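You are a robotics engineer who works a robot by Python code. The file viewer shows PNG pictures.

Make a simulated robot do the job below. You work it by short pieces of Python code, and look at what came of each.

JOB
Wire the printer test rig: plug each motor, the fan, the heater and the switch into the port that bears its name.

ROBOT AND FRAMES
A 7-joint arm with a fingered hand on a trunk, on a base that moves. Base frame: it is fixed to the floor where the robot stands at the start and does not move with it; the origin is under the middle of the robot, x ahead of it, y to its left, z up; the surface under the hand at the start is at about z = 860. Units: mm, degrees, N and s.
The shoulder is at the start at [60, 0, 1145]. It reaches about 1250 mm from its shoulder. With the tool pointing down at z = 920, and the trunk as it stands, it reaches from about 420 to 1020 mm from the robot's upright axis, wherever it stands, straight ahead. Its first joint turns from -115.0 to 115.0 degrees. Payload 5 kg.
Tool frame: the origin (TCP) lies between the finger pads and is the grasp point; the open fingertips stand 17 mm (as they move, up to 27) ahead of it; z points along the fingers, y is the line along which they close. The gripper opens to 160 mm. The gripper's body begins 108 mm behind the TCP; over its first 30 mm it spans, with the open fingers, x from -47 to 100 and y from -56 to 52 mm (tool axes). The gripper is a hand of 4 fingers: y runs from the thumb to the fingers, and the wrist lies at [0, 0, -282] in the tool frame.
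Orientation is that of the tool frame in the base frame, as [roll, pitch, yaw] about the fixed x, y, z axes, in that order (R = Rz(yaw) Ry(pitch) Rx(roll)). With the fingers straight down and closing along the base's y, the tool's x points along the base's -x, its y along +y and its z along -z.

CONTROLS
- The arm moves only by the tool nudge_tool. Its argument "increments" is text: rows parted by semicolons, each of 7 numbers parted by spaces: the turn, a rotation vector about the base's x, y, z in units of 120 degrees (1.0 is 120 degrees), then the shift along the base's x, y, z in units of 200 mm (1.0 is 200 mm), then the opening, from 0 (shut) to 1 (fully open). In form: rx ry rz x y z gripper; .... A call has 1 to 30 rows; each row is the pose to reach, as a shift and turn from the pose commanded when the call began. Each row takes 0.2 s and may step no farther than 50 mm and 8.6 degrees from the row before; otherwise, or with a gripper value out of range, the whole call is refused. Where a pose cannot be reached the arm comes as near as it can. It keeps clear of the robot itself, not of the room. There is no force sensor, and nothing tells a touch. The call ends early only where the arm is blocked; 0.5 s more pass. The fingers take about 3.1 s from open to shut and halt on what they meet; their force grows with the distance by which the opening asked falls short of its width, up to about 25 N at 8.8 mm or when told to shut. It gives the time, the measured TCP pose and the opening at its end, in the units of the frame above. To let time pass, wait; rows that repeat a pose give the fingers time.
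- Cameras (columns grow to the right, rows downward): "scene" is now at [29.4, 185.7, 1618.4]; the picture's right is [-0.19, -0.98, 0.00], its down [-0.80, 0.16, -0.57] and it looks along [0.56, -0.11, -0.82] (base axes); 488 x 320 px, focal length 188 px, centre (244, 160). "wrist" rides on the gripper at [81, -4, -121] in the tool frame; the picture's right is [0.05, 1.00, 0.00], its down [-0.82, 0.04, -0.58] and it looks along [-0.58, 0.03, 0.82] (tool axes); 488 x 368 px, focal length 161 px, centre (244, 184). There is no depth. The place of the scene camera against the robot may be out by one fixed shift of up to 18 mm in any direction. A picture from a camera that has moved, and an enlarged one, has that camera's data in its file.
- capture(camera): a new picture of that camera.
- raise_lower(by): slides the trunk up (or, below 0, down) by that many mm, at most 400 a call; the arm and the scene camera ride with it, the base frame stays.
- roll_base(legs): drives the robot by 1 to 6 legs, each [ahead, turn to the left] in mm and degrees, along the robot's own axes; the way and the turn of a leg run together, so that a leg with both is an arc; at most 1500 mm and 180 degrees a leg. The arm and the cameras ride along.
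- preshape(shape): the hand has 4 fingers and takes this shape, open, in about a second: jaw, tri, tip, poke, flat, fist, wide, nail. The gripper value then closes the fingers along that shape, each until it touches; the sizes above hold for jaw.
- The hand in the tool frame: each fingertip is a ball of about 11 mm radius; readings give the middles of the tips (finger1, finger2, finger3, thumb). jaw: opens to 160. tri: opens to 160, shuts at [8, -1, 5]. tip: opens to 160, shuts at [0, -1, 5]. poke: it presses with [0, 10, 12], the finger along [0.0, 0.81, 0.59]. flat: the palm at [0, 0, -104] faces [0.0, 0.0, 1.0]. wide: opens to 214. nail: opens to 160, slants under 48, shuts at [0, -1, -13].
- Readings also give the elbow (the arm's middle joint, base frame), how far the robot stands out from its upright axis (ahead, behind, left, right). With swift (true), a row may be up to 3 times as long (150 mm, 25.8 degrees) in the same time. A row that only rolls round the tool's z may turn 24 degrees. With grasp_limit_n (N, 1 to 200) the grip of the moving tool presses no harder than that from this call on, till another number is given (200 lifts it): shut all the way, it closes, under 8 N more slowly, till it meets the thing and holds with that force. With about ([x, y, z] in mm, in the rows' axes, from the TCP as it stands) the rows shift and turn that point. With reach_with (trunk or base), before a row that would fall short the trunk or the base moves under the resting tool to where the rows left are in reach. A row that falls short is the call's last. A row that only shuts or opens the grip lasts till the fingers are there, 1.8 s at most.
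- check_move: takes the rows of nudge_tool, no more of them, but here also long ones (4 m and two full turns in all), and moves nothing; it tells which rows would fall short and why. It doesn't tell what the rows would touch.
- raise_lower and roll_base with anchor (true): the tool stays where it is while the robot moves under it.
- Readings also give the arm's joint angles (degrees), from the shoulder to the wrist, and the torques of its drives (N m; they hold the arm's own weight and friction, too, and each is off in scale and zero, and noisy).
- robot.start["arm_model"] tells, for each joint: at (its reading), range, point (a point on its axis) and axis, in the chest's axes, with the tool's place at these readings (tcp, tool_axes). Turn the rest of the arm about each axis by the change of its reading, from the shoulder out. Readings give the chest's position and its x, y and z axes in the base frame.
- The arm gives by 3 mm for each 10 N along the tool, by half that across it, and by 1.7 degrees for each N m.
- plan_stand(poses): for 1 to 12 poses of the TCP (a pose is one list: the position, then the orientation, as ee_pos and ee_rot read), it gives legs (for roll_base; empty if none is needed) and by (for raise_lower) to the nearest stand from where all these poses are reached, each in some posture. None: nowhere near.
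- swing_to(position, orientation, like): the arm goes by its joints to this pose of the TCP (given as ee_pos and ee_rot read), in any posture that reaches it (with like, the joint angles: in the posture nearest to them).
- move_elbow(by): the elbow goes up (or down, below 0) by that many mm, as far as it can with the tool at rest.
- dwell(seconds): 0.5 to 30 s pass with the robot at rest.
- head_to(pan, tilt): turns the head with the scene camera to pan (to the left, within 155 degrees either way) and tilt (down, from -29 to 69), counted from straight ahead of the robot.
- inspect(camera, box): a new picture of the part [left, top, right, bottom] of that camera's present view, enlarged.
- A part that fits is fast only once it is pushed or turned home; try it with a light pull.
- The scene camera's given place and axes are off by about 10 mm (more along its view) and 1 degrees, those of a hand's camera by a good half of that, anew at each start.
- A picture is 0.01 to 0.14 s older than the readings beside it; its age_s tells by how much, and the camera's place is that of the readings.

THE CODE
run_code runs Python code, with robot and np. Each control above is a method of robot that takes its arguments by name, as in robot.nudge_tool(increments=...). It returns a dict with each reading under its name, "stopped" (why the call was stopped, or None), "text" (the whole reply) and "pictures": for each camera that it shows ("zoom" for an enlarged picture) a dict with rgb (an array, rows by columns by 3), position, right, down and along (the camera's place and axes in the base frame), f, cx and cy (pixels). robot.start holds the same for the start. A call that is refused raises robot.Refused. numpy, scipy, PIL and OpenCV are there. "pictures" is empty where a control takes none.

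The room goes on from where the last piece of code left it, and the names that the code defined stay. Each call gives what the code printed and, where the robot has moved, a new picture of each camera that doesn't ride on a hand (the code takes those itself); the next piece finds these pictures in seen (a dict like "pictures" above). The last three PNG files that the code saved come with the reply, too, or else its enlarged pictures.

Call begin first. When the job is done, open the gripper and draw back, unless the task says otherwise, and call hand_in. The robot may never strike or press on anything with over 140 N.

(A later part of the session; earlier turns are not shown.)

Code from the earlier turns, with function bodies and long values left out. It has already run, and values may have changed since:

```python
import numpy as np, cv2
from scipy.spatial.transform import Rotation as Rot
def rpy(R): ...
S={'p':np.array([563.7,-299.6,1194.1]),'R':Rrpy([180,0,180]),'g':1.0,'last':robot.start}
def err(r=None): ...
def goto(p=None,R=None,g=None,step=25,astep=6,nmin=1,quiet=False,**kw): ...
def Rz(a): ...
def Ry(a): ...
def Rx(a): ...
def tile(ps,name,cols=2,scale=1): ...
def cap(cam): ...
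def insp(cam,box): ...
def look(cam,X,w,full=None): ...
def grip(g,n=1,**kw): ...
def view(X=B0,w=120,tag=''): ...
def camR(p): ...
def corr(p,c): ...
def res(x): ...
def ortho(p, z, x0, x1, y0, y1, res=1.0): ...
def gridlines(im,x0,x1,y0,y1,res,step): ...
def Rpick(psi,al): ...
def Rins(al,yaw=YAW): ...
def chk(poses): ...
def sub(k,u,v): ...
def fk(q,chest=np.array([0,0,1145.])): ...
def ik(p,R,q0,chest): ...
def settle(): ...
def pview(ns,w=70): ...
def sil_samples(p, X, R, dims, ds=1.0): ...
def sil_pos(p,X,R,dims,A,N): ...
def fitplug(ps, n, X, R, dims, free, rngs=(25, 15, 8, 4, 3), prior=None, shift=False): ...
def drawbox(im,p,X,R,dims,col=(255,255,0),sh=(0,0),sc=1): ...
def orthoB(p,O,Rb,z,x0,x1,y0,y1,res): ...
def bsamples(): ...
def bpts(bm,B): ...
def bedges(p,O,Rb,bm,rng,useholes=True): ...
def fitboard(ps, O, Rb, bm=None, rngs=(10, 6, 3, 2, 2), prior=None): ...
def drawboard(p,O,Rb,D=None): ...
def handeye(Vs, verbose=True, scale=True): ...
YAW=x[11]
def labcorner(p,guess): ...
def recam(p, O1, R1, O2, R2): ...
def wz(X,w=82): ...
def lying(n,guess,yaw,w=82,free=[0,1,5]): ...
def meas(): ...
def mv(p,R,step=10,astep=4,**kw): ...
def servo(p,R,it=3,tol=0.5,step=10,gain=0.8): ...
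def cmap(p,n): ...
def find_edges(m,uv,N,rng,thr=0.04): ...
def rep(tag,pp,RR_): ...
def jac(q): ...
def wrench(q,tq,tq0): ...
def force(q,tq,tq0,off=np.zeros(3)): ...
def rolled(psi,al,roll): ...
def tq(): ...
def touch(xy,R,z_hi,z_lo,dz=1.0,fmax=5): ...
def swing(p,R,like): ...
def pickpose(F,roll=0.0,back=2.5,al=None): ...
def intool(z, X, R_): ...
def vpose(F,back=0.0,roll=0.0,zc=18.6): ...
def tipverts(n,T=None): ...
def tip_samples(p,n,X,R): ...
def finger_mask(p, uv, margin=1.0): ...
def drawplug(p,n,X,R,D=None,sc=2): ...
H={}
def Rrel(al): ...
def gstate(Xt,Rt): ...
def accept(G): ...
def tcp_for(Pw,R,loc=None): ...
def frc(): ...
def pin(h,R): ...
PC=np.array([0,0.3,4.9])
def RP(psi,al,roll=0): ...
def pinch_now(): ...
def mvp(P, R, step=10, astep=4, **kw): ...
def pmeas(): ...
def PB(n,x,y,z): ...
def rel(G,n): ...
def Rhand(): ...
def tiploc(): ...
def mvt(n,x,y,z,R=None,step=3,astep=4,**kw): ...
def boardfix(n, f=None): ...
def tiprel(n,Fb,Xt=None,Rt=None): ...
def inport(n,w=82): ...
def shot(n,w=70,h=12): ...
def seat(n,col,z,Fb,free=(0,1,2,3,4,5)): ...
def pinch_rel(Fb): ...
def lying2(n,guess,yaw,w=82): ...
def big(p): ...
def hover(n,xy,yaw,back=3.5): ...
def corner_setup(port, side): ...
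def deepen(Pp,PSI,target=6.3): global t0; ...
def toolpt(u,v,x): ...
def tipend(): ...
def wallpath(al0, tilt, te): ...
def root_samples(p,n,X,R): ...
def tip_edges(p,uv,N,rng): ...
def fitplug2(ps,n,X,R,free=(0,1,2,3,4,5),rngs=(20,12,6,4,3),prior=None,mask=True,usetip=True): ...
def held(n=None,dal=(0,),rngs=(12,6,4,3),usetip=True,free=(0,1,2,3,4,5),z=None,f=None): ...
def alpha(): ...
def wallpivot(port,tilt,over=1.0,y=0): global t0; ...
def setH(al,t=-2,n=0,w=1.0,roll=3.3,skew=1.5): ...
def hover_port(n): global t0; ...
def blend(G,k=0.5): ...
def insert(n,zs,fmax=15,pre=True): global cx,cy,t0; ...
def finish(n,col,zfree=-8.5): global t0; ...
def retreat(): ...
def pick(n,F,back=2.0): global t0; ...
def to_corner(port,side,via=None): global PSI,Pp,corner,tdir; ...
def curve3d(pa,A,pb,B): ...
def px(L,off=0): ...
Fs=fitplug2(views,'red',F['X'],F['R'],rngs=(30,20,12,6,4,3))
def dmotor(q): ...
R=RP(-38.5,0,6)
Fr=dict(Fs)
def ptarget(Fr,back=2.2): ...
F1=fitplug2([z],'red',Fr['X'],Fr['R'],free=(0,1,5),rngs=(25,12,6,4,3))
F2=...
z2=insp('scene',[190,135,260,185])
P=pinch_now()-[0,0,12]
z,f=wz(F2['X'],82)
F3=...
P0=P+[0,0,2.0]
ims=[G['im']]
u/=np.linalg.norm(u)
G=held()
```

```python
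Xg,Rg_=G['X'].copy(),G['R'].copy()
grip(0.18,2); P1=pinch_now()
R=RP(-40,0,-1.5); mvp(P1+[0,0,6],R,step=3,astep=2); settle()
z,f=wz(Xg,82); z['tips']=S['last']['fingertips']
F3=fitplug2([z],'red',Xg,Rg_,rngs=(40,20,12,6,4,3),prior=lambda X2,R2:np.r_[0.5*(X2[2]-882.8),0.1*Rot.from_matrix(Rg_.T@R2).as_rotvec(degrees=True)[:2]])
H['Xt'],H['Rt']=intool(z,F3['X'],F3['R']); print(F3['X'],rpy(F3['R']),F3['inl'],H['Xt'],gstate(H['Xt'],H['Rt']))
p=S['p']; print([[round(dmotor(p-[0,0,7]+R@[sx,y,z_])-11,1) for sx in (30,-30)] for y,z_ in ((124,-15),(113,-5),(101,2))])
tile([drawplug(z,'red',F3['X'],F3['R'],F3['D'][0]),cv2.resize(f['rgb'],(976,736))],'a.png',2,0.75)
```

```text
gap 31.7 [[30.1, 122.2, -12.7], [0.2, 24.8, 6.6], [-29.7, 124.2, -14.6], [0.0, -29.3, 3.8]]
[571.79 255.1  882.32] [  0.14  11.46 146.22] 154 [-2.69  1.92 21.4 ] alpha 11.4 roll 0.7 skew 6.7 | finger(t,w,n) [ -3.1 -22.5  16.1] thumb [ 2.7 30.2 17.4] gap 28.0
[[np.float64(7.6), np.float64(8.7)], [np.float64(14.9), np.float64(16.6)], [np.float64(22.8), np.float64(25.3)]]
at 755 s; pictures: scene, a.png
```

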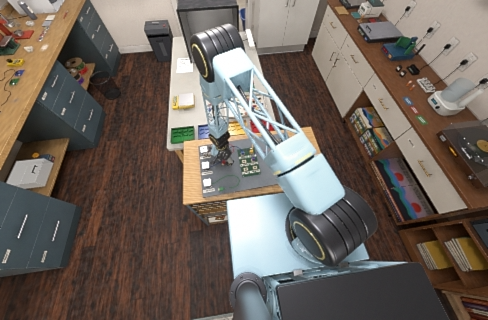

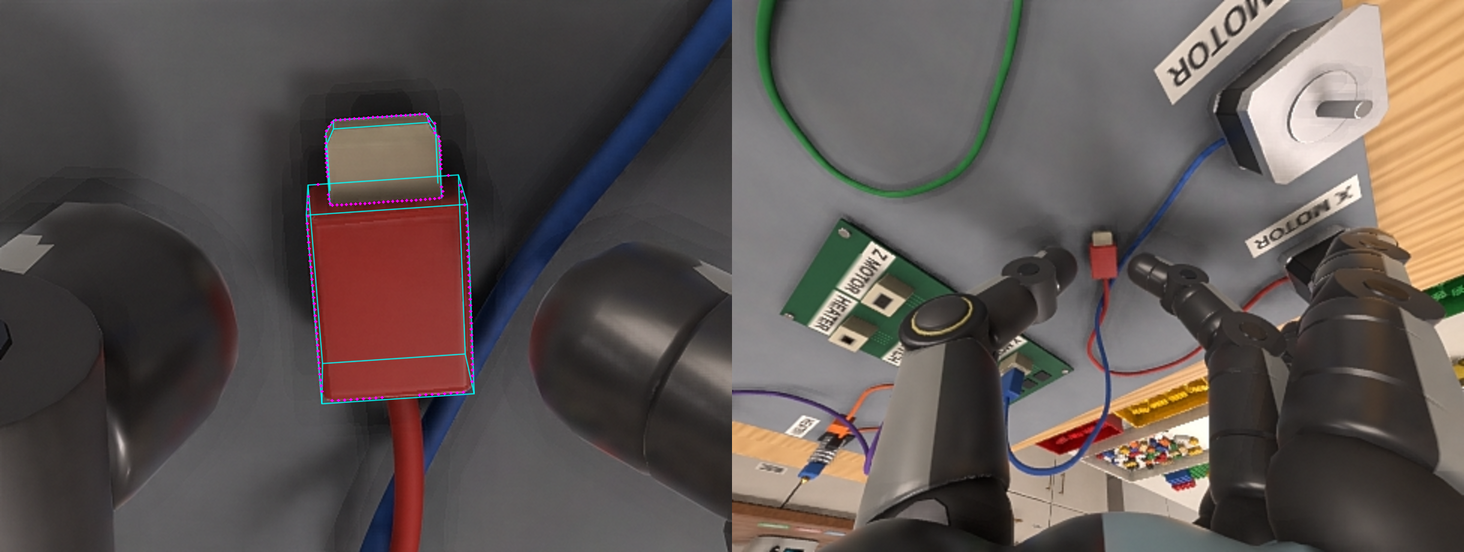

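```python
R=RP(-37,0,-1.0); th=F3['R'][:,0]*[1,1,0]; th/=np.linalg.norm(th)
P=F3['X']-th*0.8+R[:,1]*[1,1,0]*0.8; P[2]=889.5; p=P-R@PC
print([[round(dmotor(p+R@[sx,y,z_])-11,1) for sx in (30,-30)] for y,z_ in ((124,-15),(113,-5),(101,2))])
mvp(P+[0,0,8],R,step=3); mvp(P+[0,0,4],R); grip(0.155,2); settle(); t0=tq()
for dz in np.arange(2.4,-4.5,-0.6):
    mvp(P+[0,0,dz],R); Fz=frc(); print(round(dz,1),Fz,pmeas()-P)
    if Fz[2]>2.8: break
z,f=wz(F3['X'],82); z['tips']=S['last']['fingertips']
F4=fitplug2([z],'red',F3['X'],F3['R'],rngs=(20,12,6,4,3),prior=lambda X2,R2:np.r_[0.5*(X2[2]-882.5),0.2*Rot.from_matrix(F3['R'].T@R2).as_rotvec(degrees=True)[:2]])
H['Xt'],H['Rt']=intool(z,F4['X'],F4['R']); print(gstate(H['Xt'],H['Rt']))
tile([drawplug(z,'red',F4['X'],F4['R'],F4['D'][0]),cv2.resize(f['rgb'],(976,736))],'a.png',2,0.75)
```

```text
[[np.float64(10.0), np.float64(3.7)], [np.float64(16.8), np.float64(11.9)], [np.float64(24.2), np.float64(20.9)]]
gap 24.6 [[29.8, 124.2, -13.7], [0.1, 23.3, 5.7], [-30.3, 121.0, -10.9], [0.3, -25.4, 3.3]]
2.4 [-0.18 -0.05 -0.43] [-0.55  0.91  1.32]
1.8 [-0.08 -0.11  0.75] [ 0.15 -0.09  2.02]
1.2 [-0.08 -0.15  0.38] [ 0.15 -0.09  1.92]
0.6 [ 0.08 -0.04 -0.33] [0.25 0.11 1.82]
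-0.0 [-0.29  0.13  0.43] [ 0.35 -0.39  0.62]
-0.6 [-0.13  0.22  0.75] [ 0.44 -0.51  0.51]
-1.2 [-1.02 -0.54  5.12] [ 0.34 -0.61  1.01]
alpha 11.0 roll 2.0 skew 3.1 | finger(t,w,n) [ -3.6 -22.4   7.5] thumb [-1.4 26.2  7.7] gap 23.8
at 761 s; pictures: scene, a.png
```

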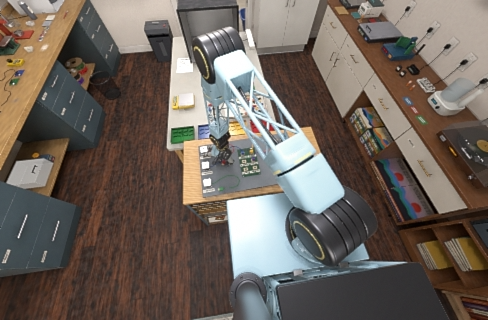

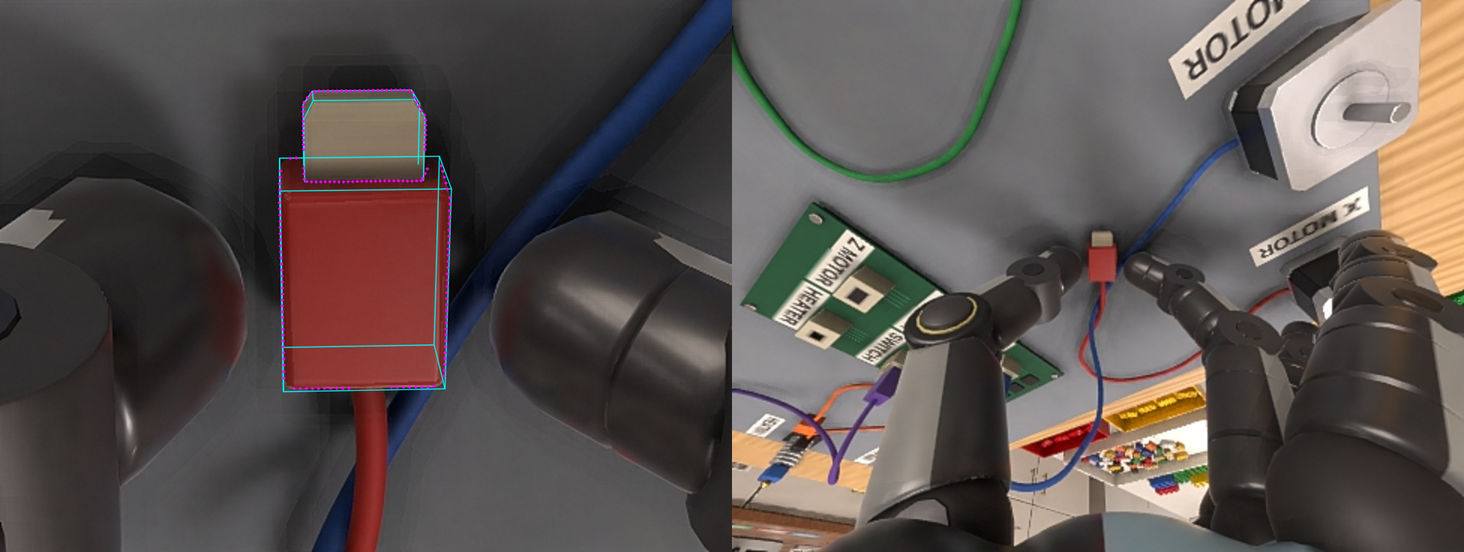

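```python
mvp(P+[0,0,-0.7],R); grip(0.0,1,grasp_limit_n=5); G=held(); ims=[G['im']]
mvp(P+[4,2,18],R,step=5); settle(); G=held(); ims.append(G['im']); print(S['last']['fingertips'])
tile(ims,'a.png',2,0.75); tile([G['f']['rgb']],'b.png',1,2)
```

```text
gap 10.5 [[30.2, 118.5, -10.3], [0.3, 18.3, 6.8], [-30.1, 119.2, -9.5], [0.2, -17.7, 3.4]]
alpha 10.5 roll 6.3 skew 2.7 | finger(t,w,n) [ -3.7 -15.8   7.9] thumb [-2.4 20.2  5.9] gap 10.5 rms 0.17 n 123 inl 114
alpha 10.1 roll 6.5 skew 2.9 | finger(t,w,n) [ -3.7 -15.7   8. ] thumb [-2.2 20.3  5.9] gap 10.6 rms 0.18 n 124 inl 111
[[30.6, 100.2, 2.4], [0.3, 18.3, 6.8], [-30.2, 101.4, 1.8], [0.2, -17.7, 3.4]]
at 764 s; pictures: scene, a.png, b.png
```

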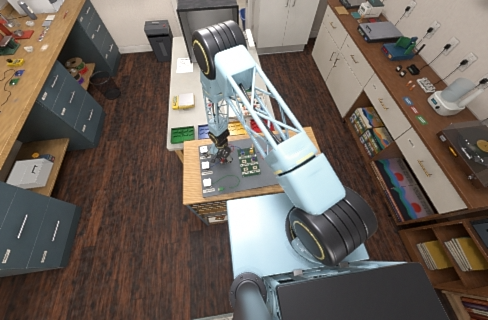

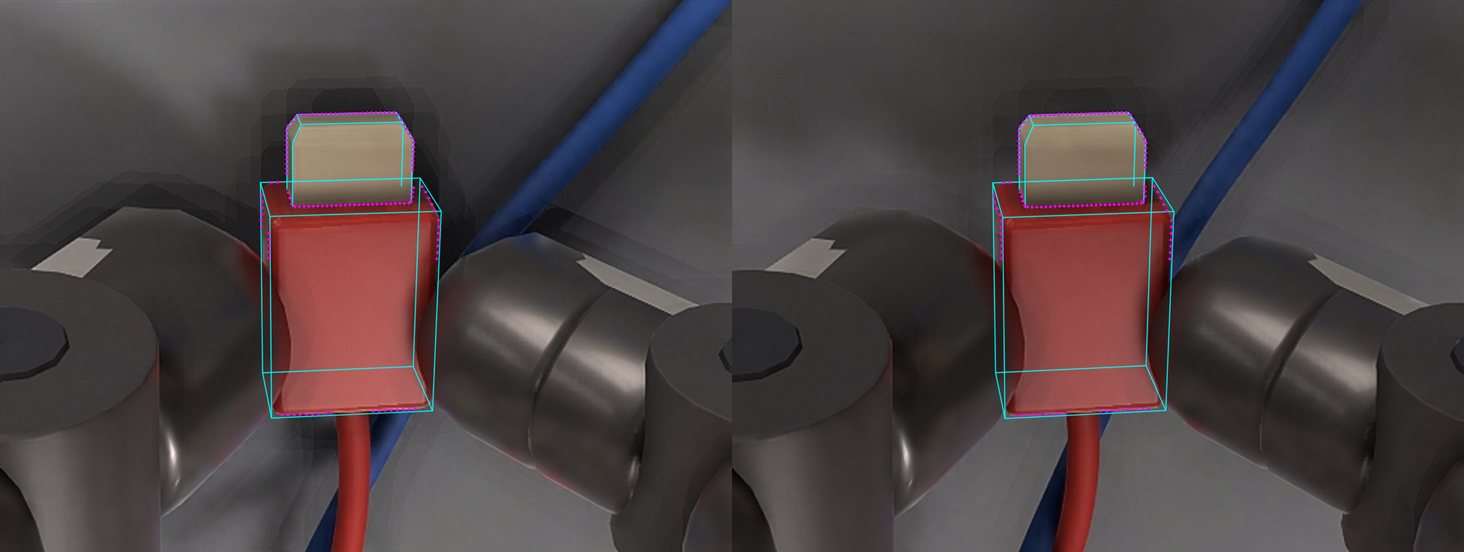

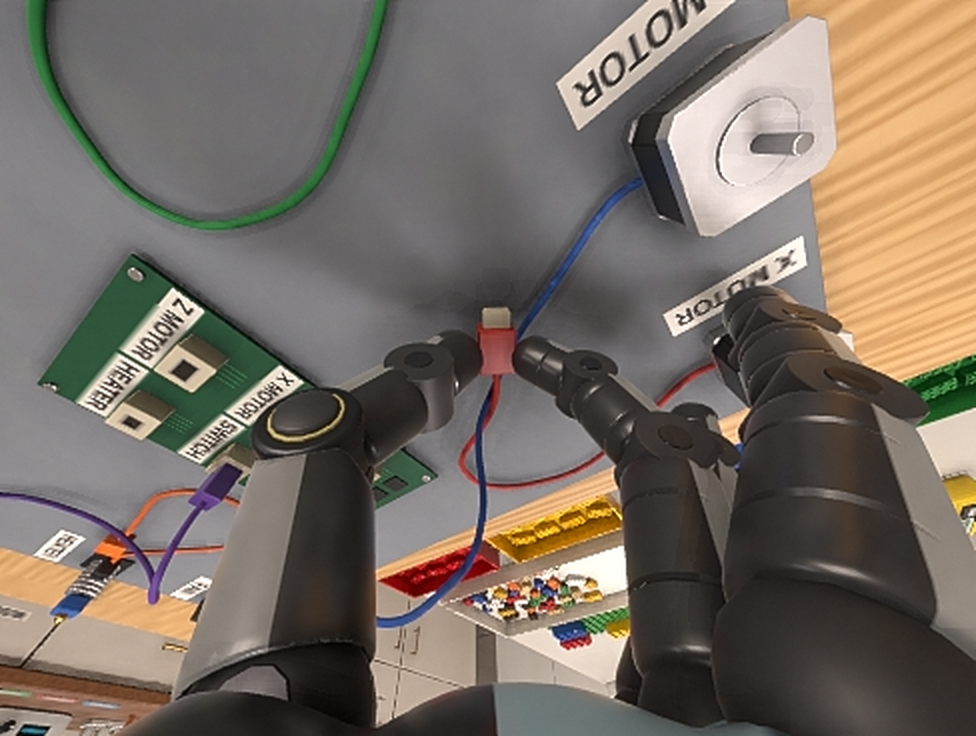

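```python
accept(G); ims=[]; sc=[]
for P_,psi in [((602,285,948),-37),((640,300,965),-30)]:
    mvp(P_,RP(psi,0),step=8,astep=3); settle(); G=held(); ims.append(G['f']['rgb']); sc.append(insp('scene',[190,130,260,180])['rgb'])
tile(ims,'a.png',2,1.5); tile(sc,'b.png',2,1.5)
```

```text
alpha 10.0 roll 5.7 skew 3.0 | finger(t,w,n) [ -3.7 -15.7   8.1] thumb [-2.1 20.3  6.4] gap 10.6 rms 0.19 n 124 inl 104
alpha 9.9 roll 2.0 skew 4.4 | finger(t,w,n) [ -4.1 -15.6   7. ] thumb [-1.6 20.3  7.8] gap 10.6 rms 0.39 n 122 inl 94
at 769 s; pictures: scene, a.png, b.png
```

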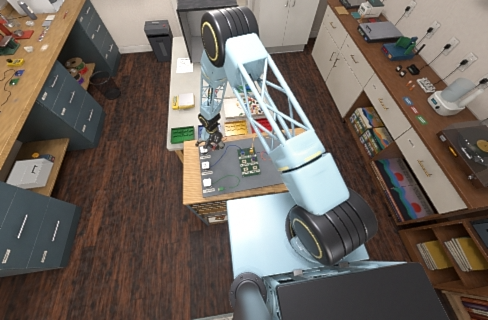

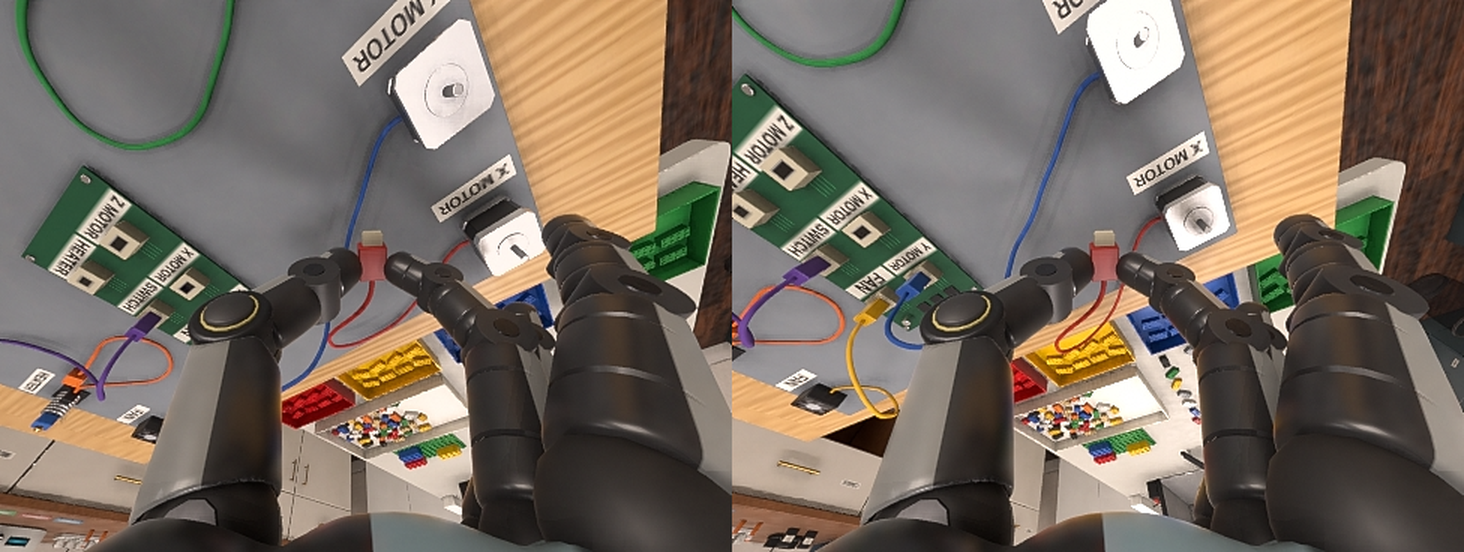

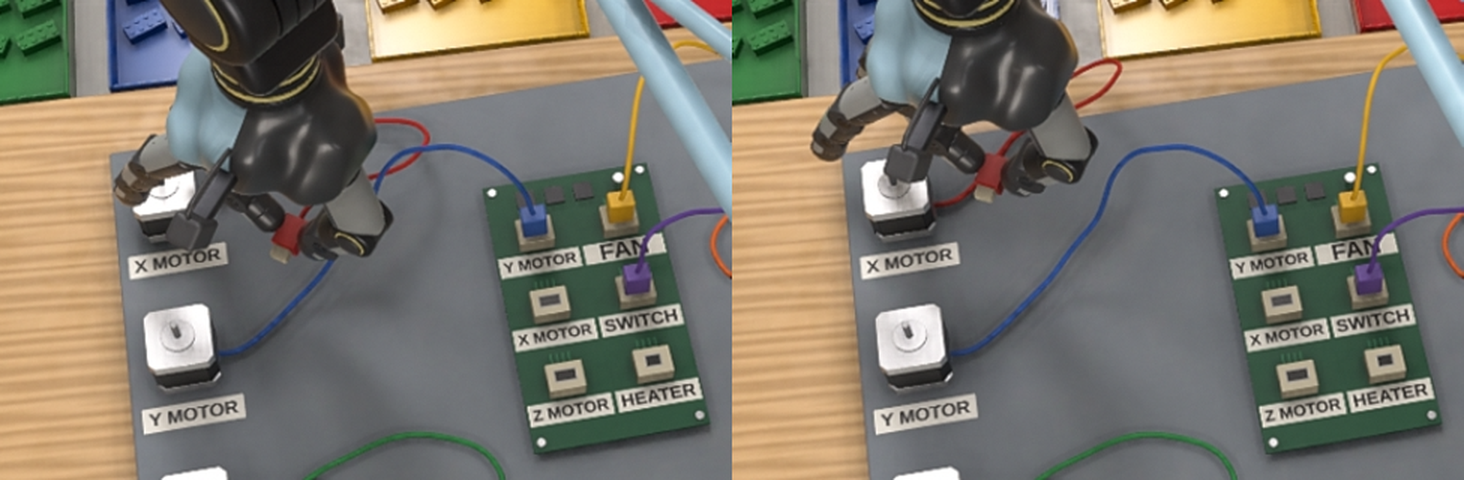

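```python
ims=[]; sc=[]
for P_,psi in [((625,290,995),5),((580,250,1010),30)]:
    mvp(P_,RP(psi,0),step=8,astep=3); settle(); G=held(); ims.append(G['f']['rgb']); sc.append(insp('scene',[190,125,270,182])['rgb'])
tile(ims,'a.png',2,1.5); tile(sc,'b.png',2,1.5)
```

```text
alpha 9.8 roll 6.5 skew 2.7 | finger(t,w,n) [ -3.6 -15.6   8.2] thumb [-2.3 20.3  6.1] gap 10.6 rms 0.22 n 120 inl 106
alpha 9.5 roll 6.4 skew 2.7 | finger(t,w,n) [ -3.6 -15.7   8.2] thumb [-2.3 20.3  6.2] gap 10.6 rms 0.17 n 124 inl 111
at 775 s; pictures: scene, a.png, b.png
```

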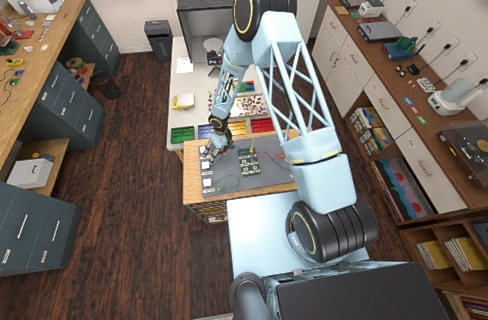

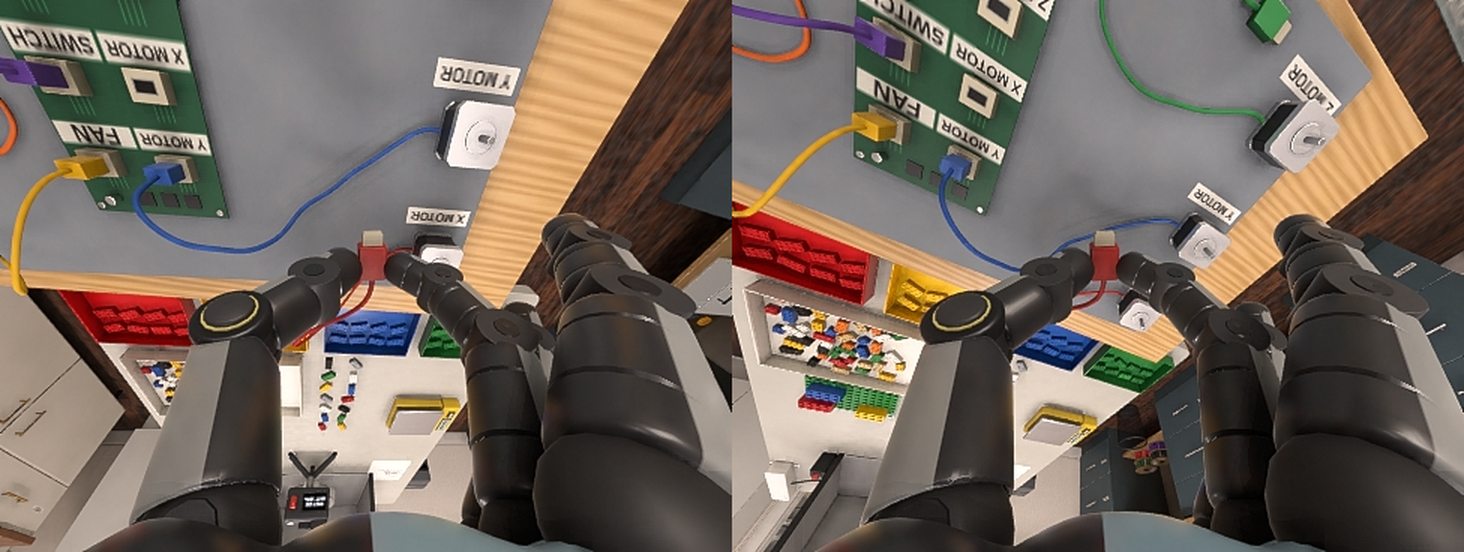

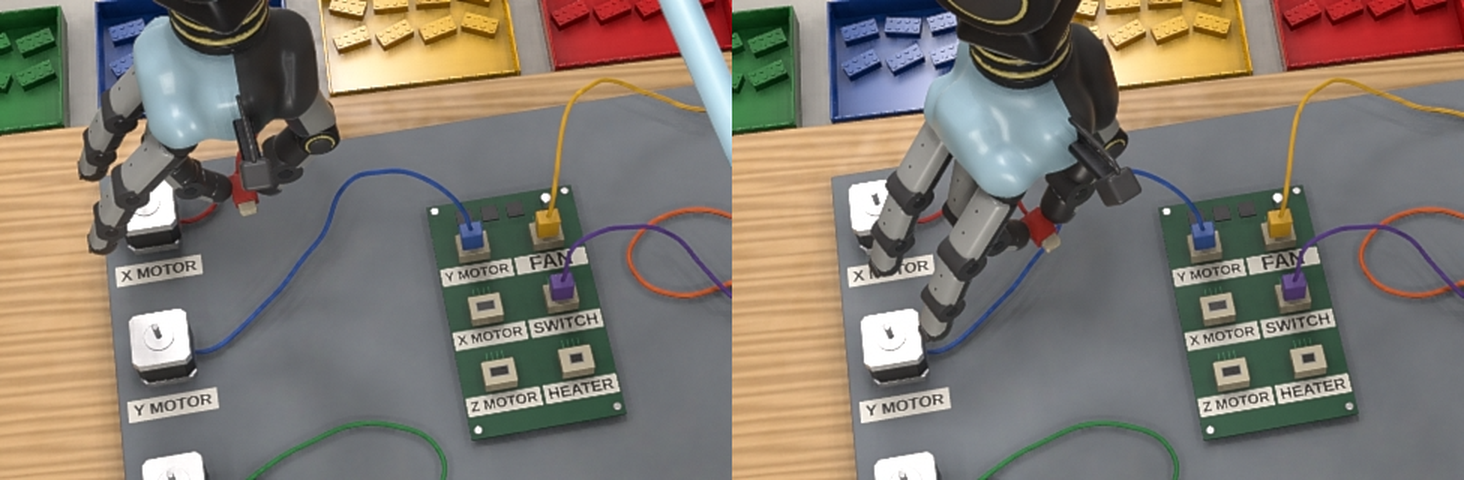

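```python
accept(G); ims=[]; sc=[]
PSI,tdir,corner,Pp=corner_setup('X',-1); AL=9
for P_,psi,al in [((535,200,1000),PSI,0),((530,155,965),PSI,4),(Pp+[0,0,34],PSI,AL)]:
    mvp(P_,RP(psi,al),step=8,astep=3); settle(); f=cap('wrist'); ims.append(f['rgb']); sc.append(insp('scene',[190,125,270,182])['rgb'])
    if S['last']['finger_gap']<6: print('LOST'); break
G=held()
tile(ims+[cv2.resize(G['im'],(488,368))],'a.png',2,1.5); tile(sc,'b.png',2,1.5)
```

```text
alpha 9.7 roll 6.6 skew 2.6 | finger(t,w,n) [ -3.8 -15.8   7.7] thumb [-2.5 20.2  5.5] gap 10.6 rms 0.21 n 87 inl 83
at 783 s; pictures: scene, a.png, b.png
```

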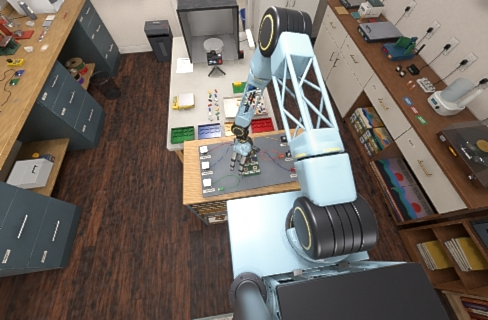

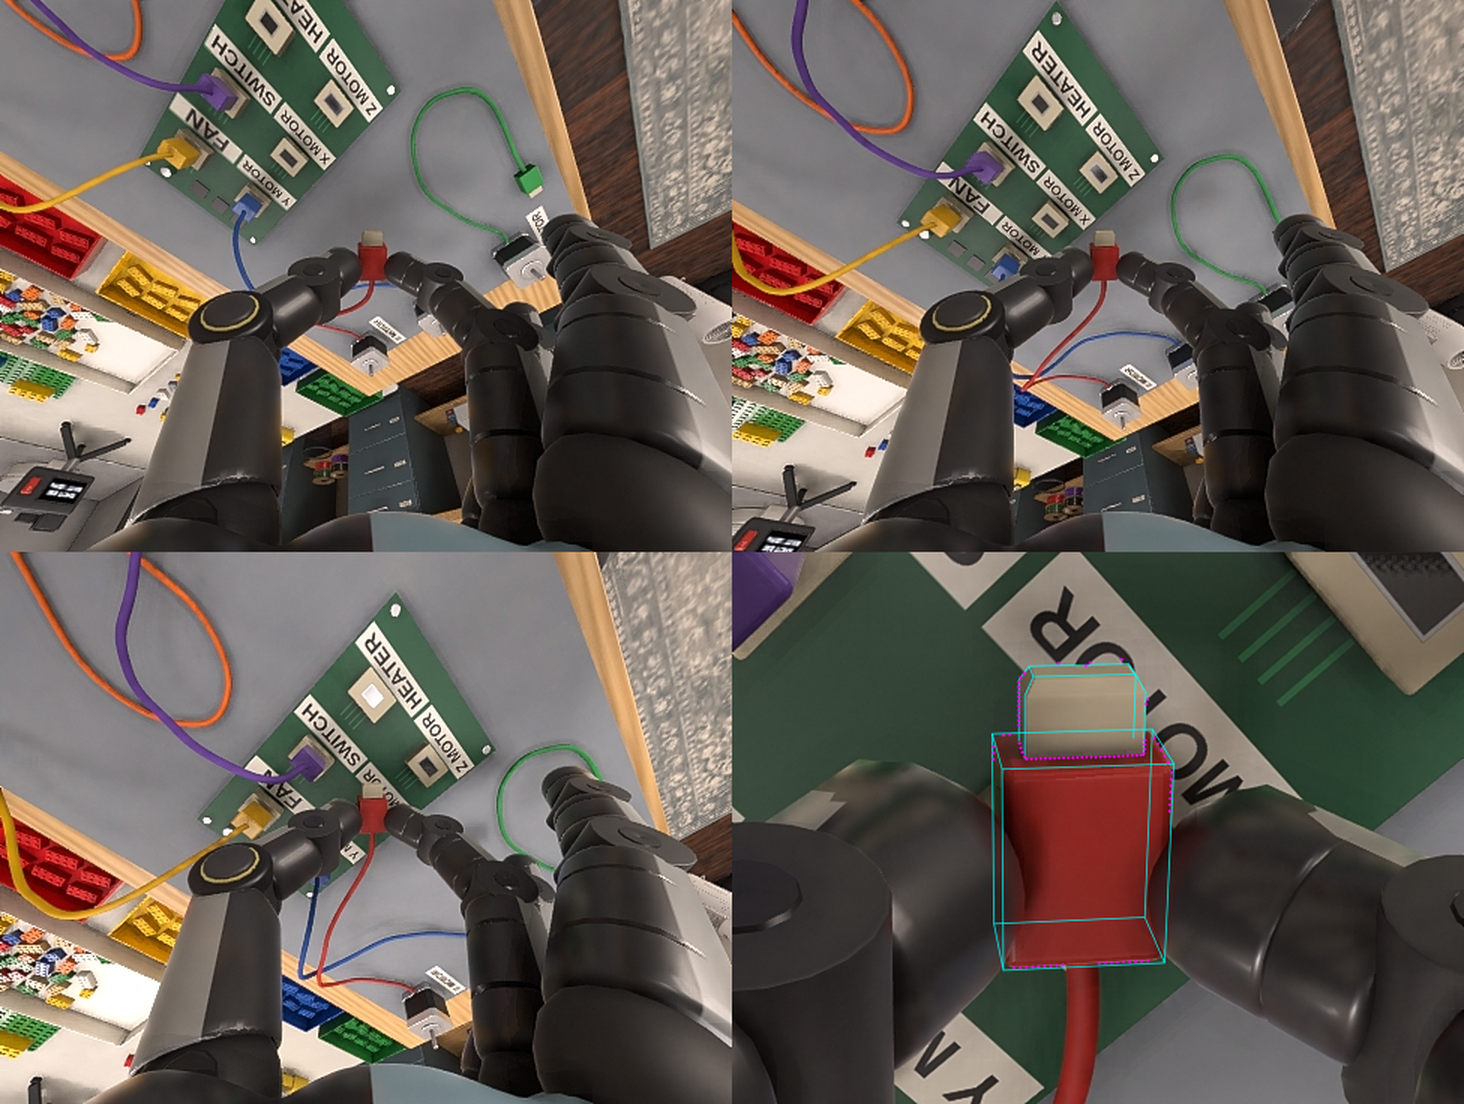

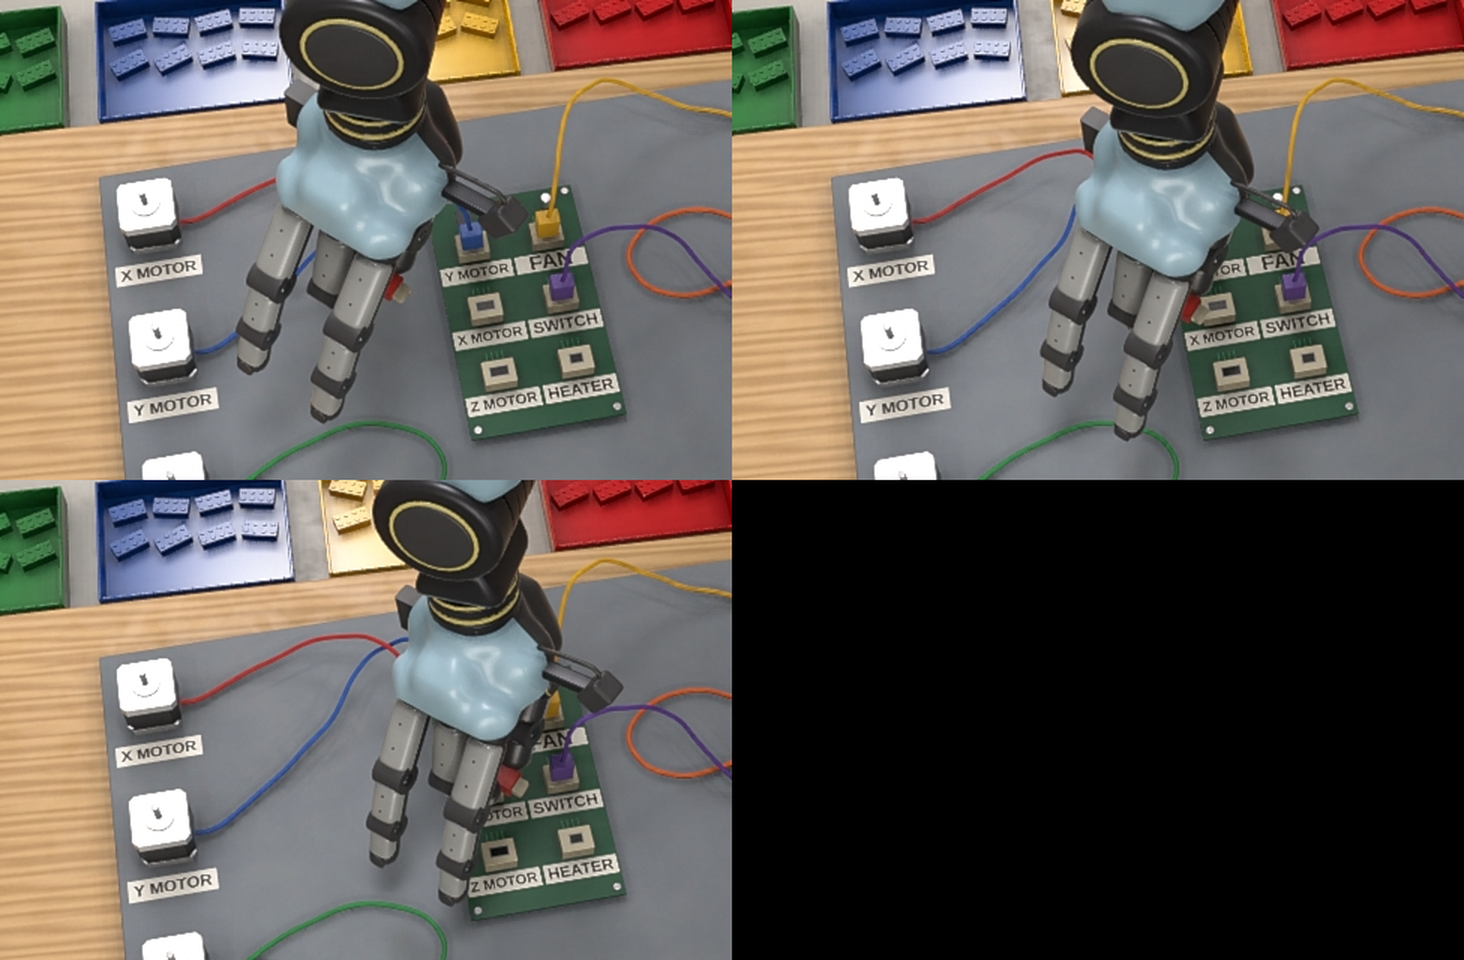

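```python
Rd=RP(PSI,AL)
mvp(Pp+[0,0,20],Rd,step=5); settle(); G=held(); d_=G['R'].T@(G['X']-corner); print(d_,rpy(G['R'])); im0=G['im']
Pp=Pp-0.6*d_[1]*G['R'][:,1]*[1,1,0]
mvp(Pp+[0,0,18],Rd,step=6); settle(); t0=tq(); log=[]
for h in np.arange(15,-0.1,-1.0):
    mvp(Pp+[0,0,h],Rd); Fz=frc(); hm=pmeas()-Pp; log.append((h,hm[2],Fz[2],S['last']['finger_gap']))
    if Fz[2]>14 or (h<=6.3-2.5 and hm[2]<6.3+0.7): break
print(np.array(log).T)
setH(AL,-2.5,0.5,0,3.3,0.5); G=held(rngs=(30,20,12,6,4,3))
tile([im0,G['im']],'a.png',2,0.75); tile([G['f']['rgb']],'b.png',1,2)
```

```text
alpha 10.0 roll 6.4 skew 3.0 | finger(t,w,n) [ -3.8 -15.7   7.9] thumb [-2.3 20.3  5.9] gap 10.6 rms 0.25 n 93 inl 78
[-0.13  0.85 12.14] [   3.06    1.09 -129.97]
[[15.   14.   13.   12.   11.   10.    9.    8.    7.    6.    5.    4.    3.  ]
 [14.83 15.03 12.93 13.43 13.03 11.53 11.03 10.83 10.33 10.63  7.03  7.03  6.43]
 [ 1.31  0.9   0.73  0.54  4.59  4.68  7.18  8.09 10.14 11.31 11.8   9.74 12.06]
 [10.6  10.6  10.6  10.6  10.6  10.7  10.7  11.2  11.6  11.5  11.6  11.6  11.6 ]]
alpha 11.1 roll 4.0 skew 2.8 | finger(t,w,n) [ -3.9 -15.7   1.2] thumb [-2.6 20.3  0.6] gap 11.6 rms 0.21 n 85 inl 75
at 791 s; pictures: scene, a.png, b.png
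```

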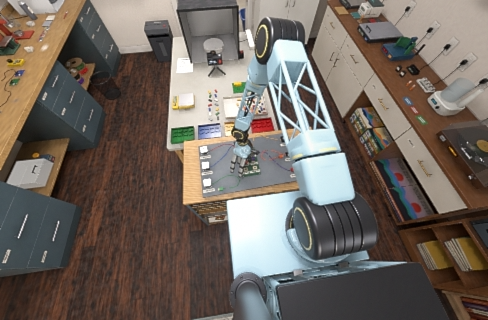

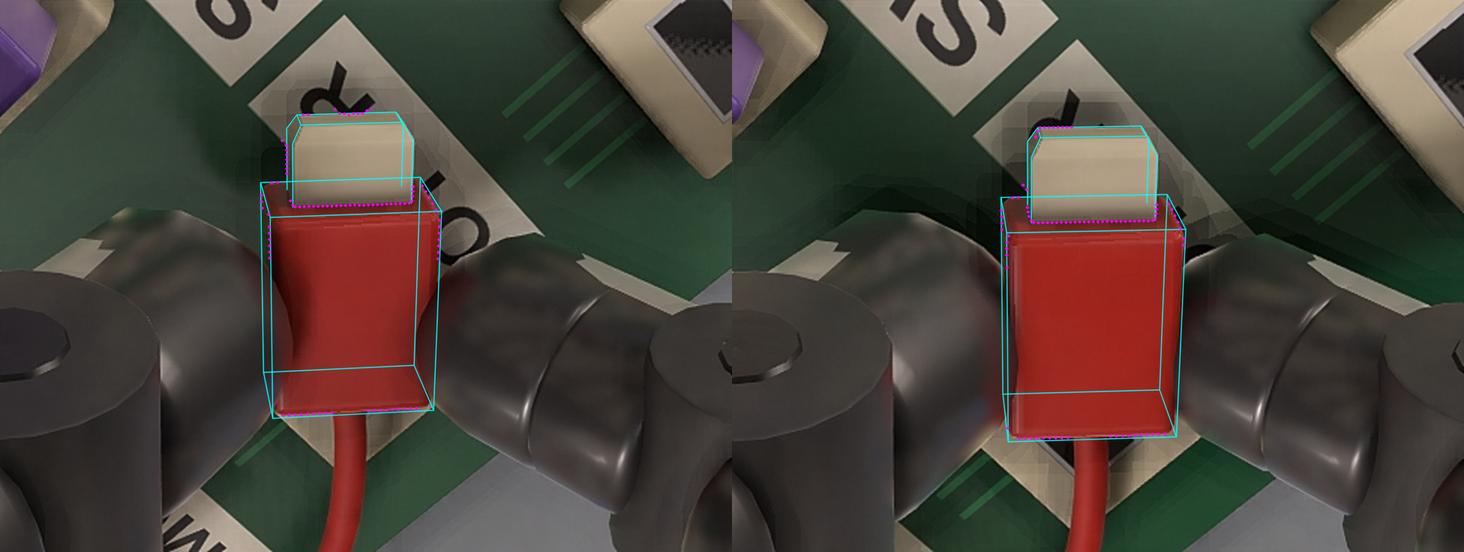

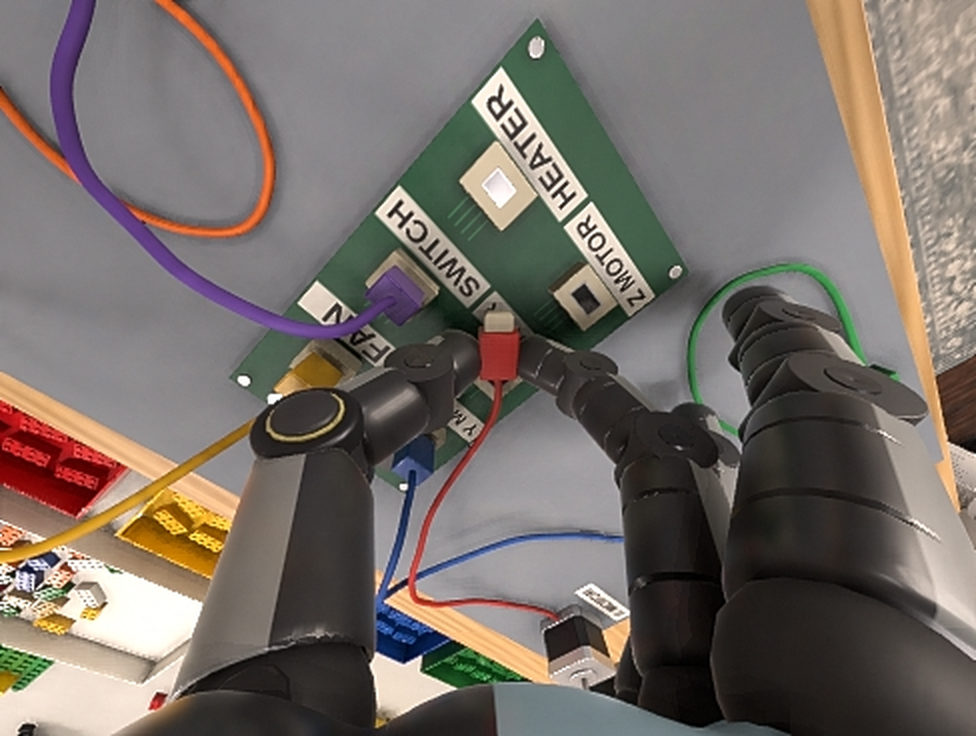

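```python
accept(G); mvp(Pp+[0,0,30],Rd,step=6)
mvp((535,160,932),RP(YAW+20,0),step=8,astep=4); mvp((535,185,928),RP(YAW,-15),step=8,astep=4); mvp((540,180,928),RP(YAW,-38),step=8,astep=4); settle()
G=held(dal=(-6,0,6)); sc=insp('scene',[190,115,280,182])
tile([G['im'],cv2.resize(G['f']['rgb'],(976,736))],'a.png',2,0.75); tile([sc['rgb']],'b.png',1,2)
```

```text
alpha 10.3 roll 0.8 skew 3.0 | finger(t,w,n) [ -4.1 -15.6   1.9] thumb [-2.6 21.2  3.4] gap 10.6 rms 0.31 n 121 inl 91
at 799 s; pictures: scene, a.png, b.png
```

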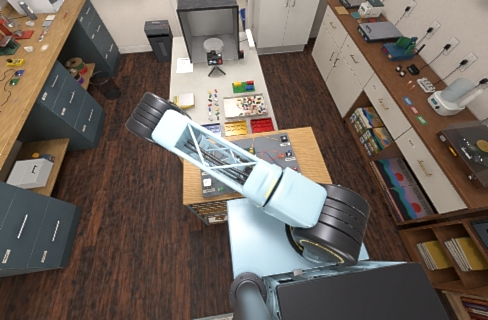

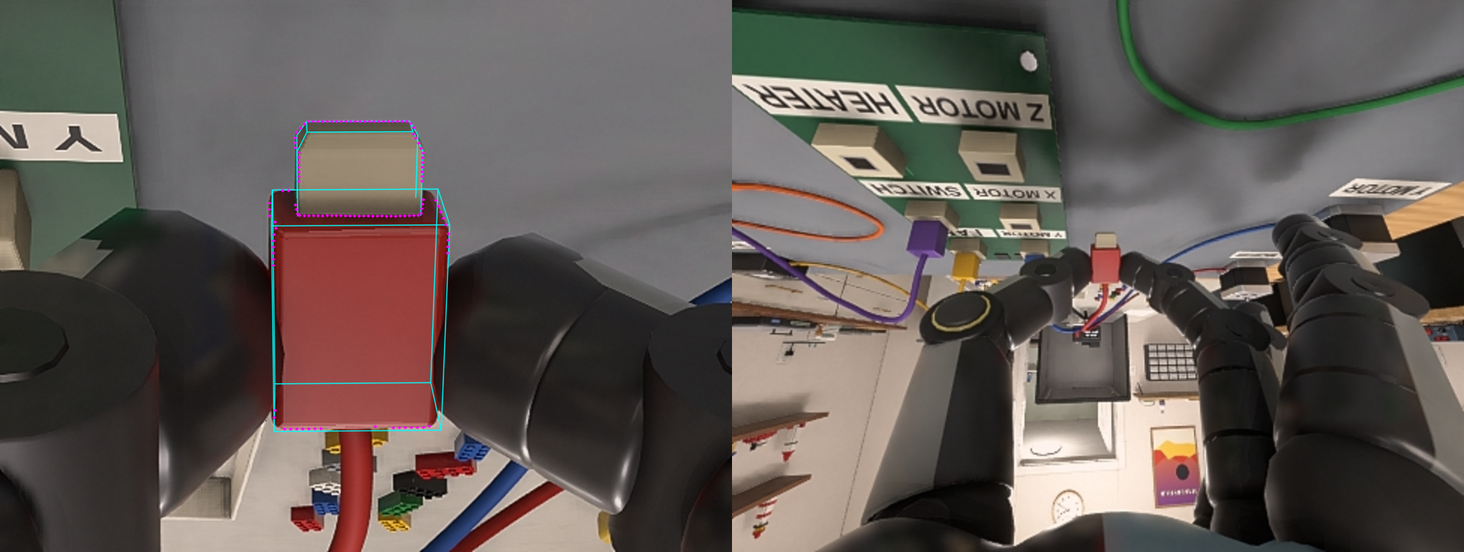

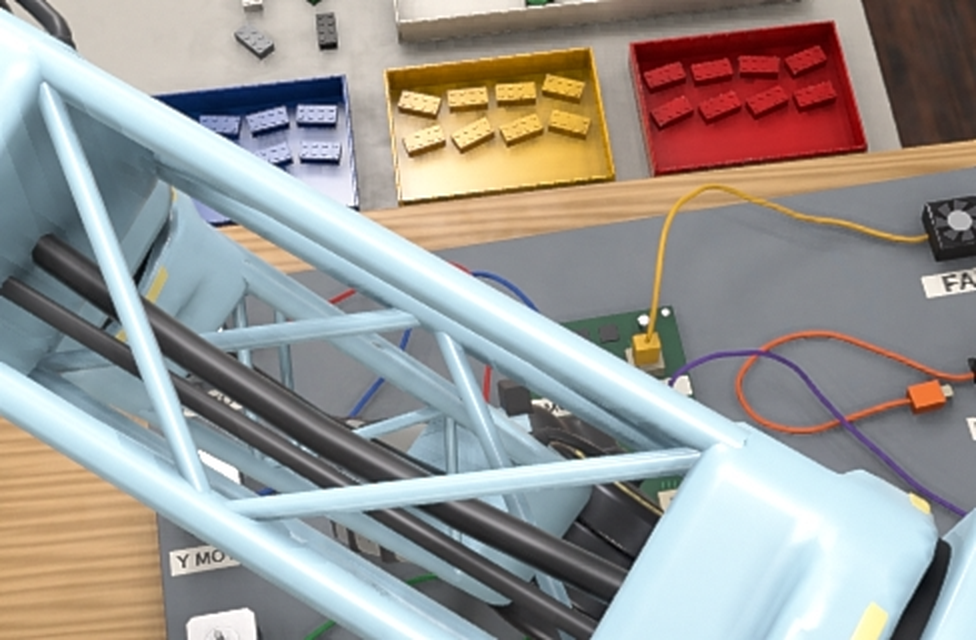

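```python
accept(G)
mvp(PB('X',25,25,32),RP(YAW,-42),step=8); im=wallpivot('X',42,over=1.3)
mvp((540,185,930),RP(YAW,-40),step=8); settle()
setH(46,-2,1,0.5,3.3,2.5); G=held(dal=(-12,-6,0,6))
tile([cv2.resize(im['rgb'],(976,736)),G['im']],'a.png',2,0.75); tile([G['f']['rgb']],'b.png',1,2)
```

```text
te [22.22 -2.37 -2.55]
[[37.7  32.31 26.93 21.54 16.16 10.77  5.39  0.  ]
 [23.15 21.41 19.65 17.89 16.07 14.19 12.28 10.35]
 [14.42 15.57 14.73 15.55 16.21 16.69 16.99 17.12]]
[[ 0.66  1.96  2.08  2.48  1.9   2.12  2.21  2.35]
 [-0.1  -0.05  0.48  0.04  0.13  0.47 -0.17  0.25]
 [ 0.13  0.77  0.66 -1.86 -0.47 -0.38 -1.54 -0.17]]
alpha 37.9 roll 1.3 skew 2.3 | finger(t,w,n) [ -3.7 -15.1   2. ] thumb [-3.5 18.9  2.8] gap 10.0 rms 0.27 n 102 inl 94
at 814 s; pictures: scene, a.png, b.png
```

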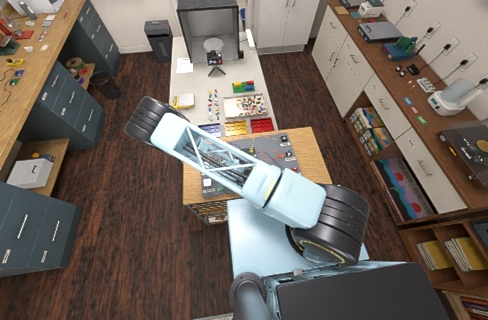

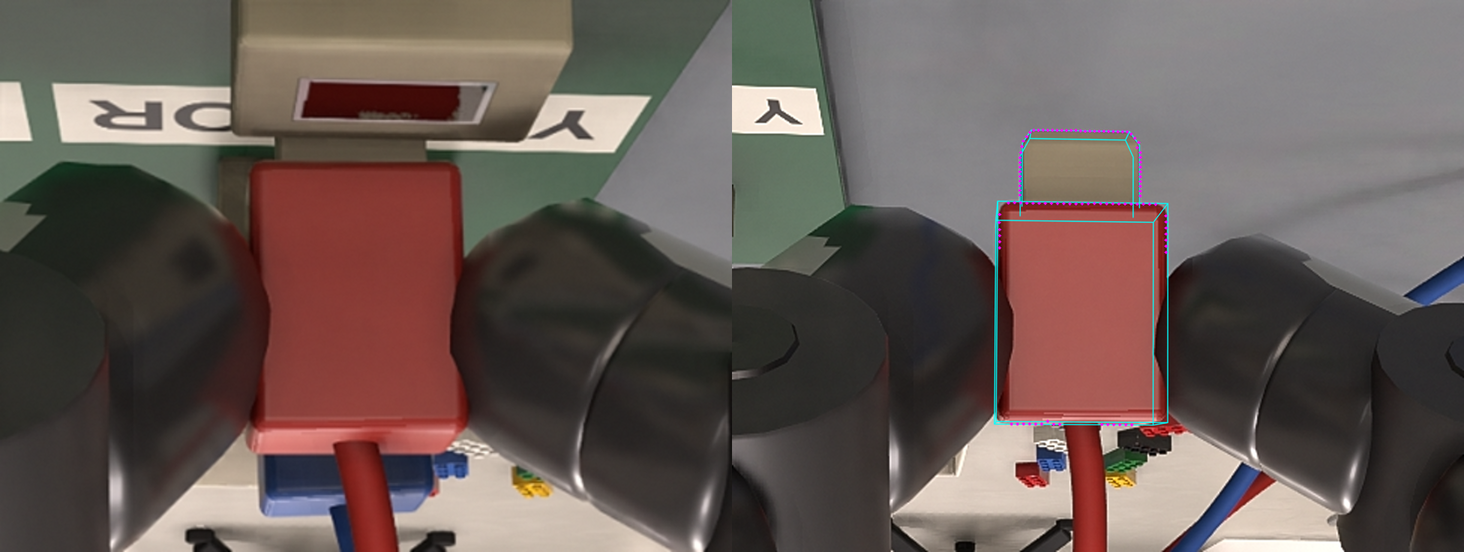

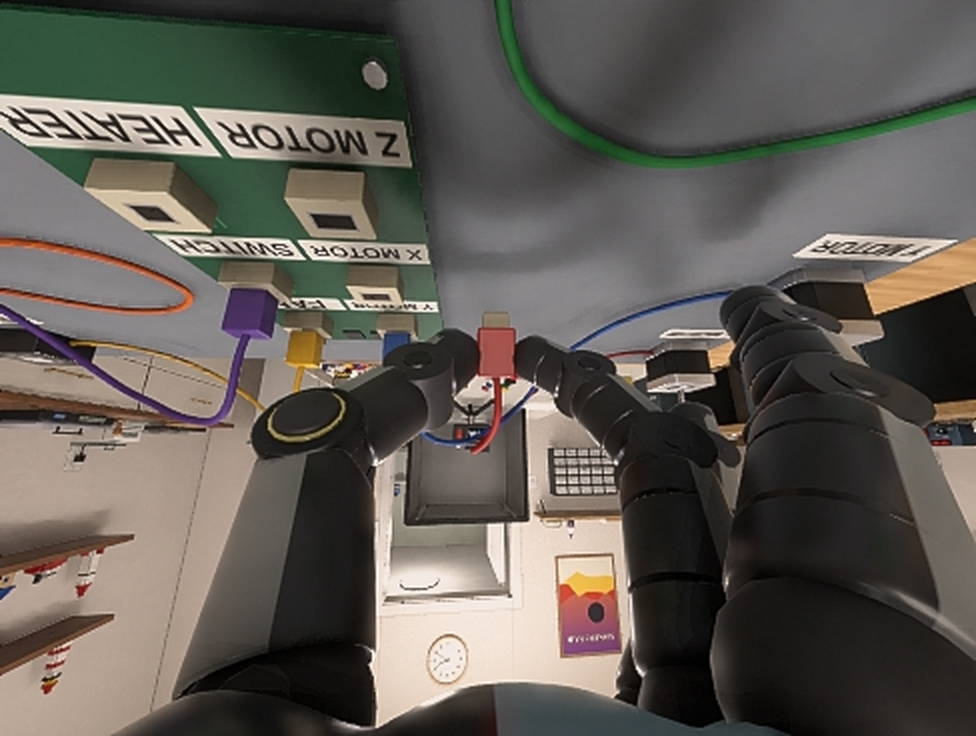

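```python
accept(G)
mvp(PB('X',22,25,32),RP(YAW,-32),step=8); im=wallpivot('X',32,over=1.0)
mvp((540,185,930),RP(YAW,-40),step=8); settle()
setH(48,-3.5,2,0.5,1.5,2.3); G=held(dal=(-8,-4,0,4)); im1=G['im']
grip(0.03,2,grasp_limit_n=14); robot.dwell(seconds=1.0); settle(); accept(G); G=held(dal=(-3,0,3))
tile([im1,G['im']],'a.png',2,0.75); tile([im['rgb']],'b.png',1,1.5)
```

```text
te [22.41 -1.43 -2.3 ]
[[20.08 15.06 10.04  5.02  0.  ]
 [17.71 15.99 14.22 12.42 10.6 ]
 [15.84 16.44 16.89 17.18 17.31]]
[[-0.53  0.72  1.92  1.83  1.8 ]
 [ 0.13  0.01  0.12  0.54  0.06]
 [ 1.07  0.5   0.38 -0.33 -0.21]]
alpha 45.1 roll 1.3 skew 2.6 | finger(t,w,n) [ -3.8 -15.    2.6] thumb [-3.6 18.9  3.2] gap 9.9 rms 0.27 n 103 inl 97
gap 9.8 [[29.7, 96.3, 4.2], [-0.3, 16.8, 6.8], [-30.6, 97.0, 4.3], [-0.4, -16.8, 4.1]]
alpha 45.2 roll 1.8 skew 3.0 | finger(t,w,n) [ -3.5 -14.8   2.3] thumb [-3.2 18.8  2.7] gap 9.8 rms 0.32 n 104 inl 97
at 831 s; pictures: scene, a.png, b.png
```

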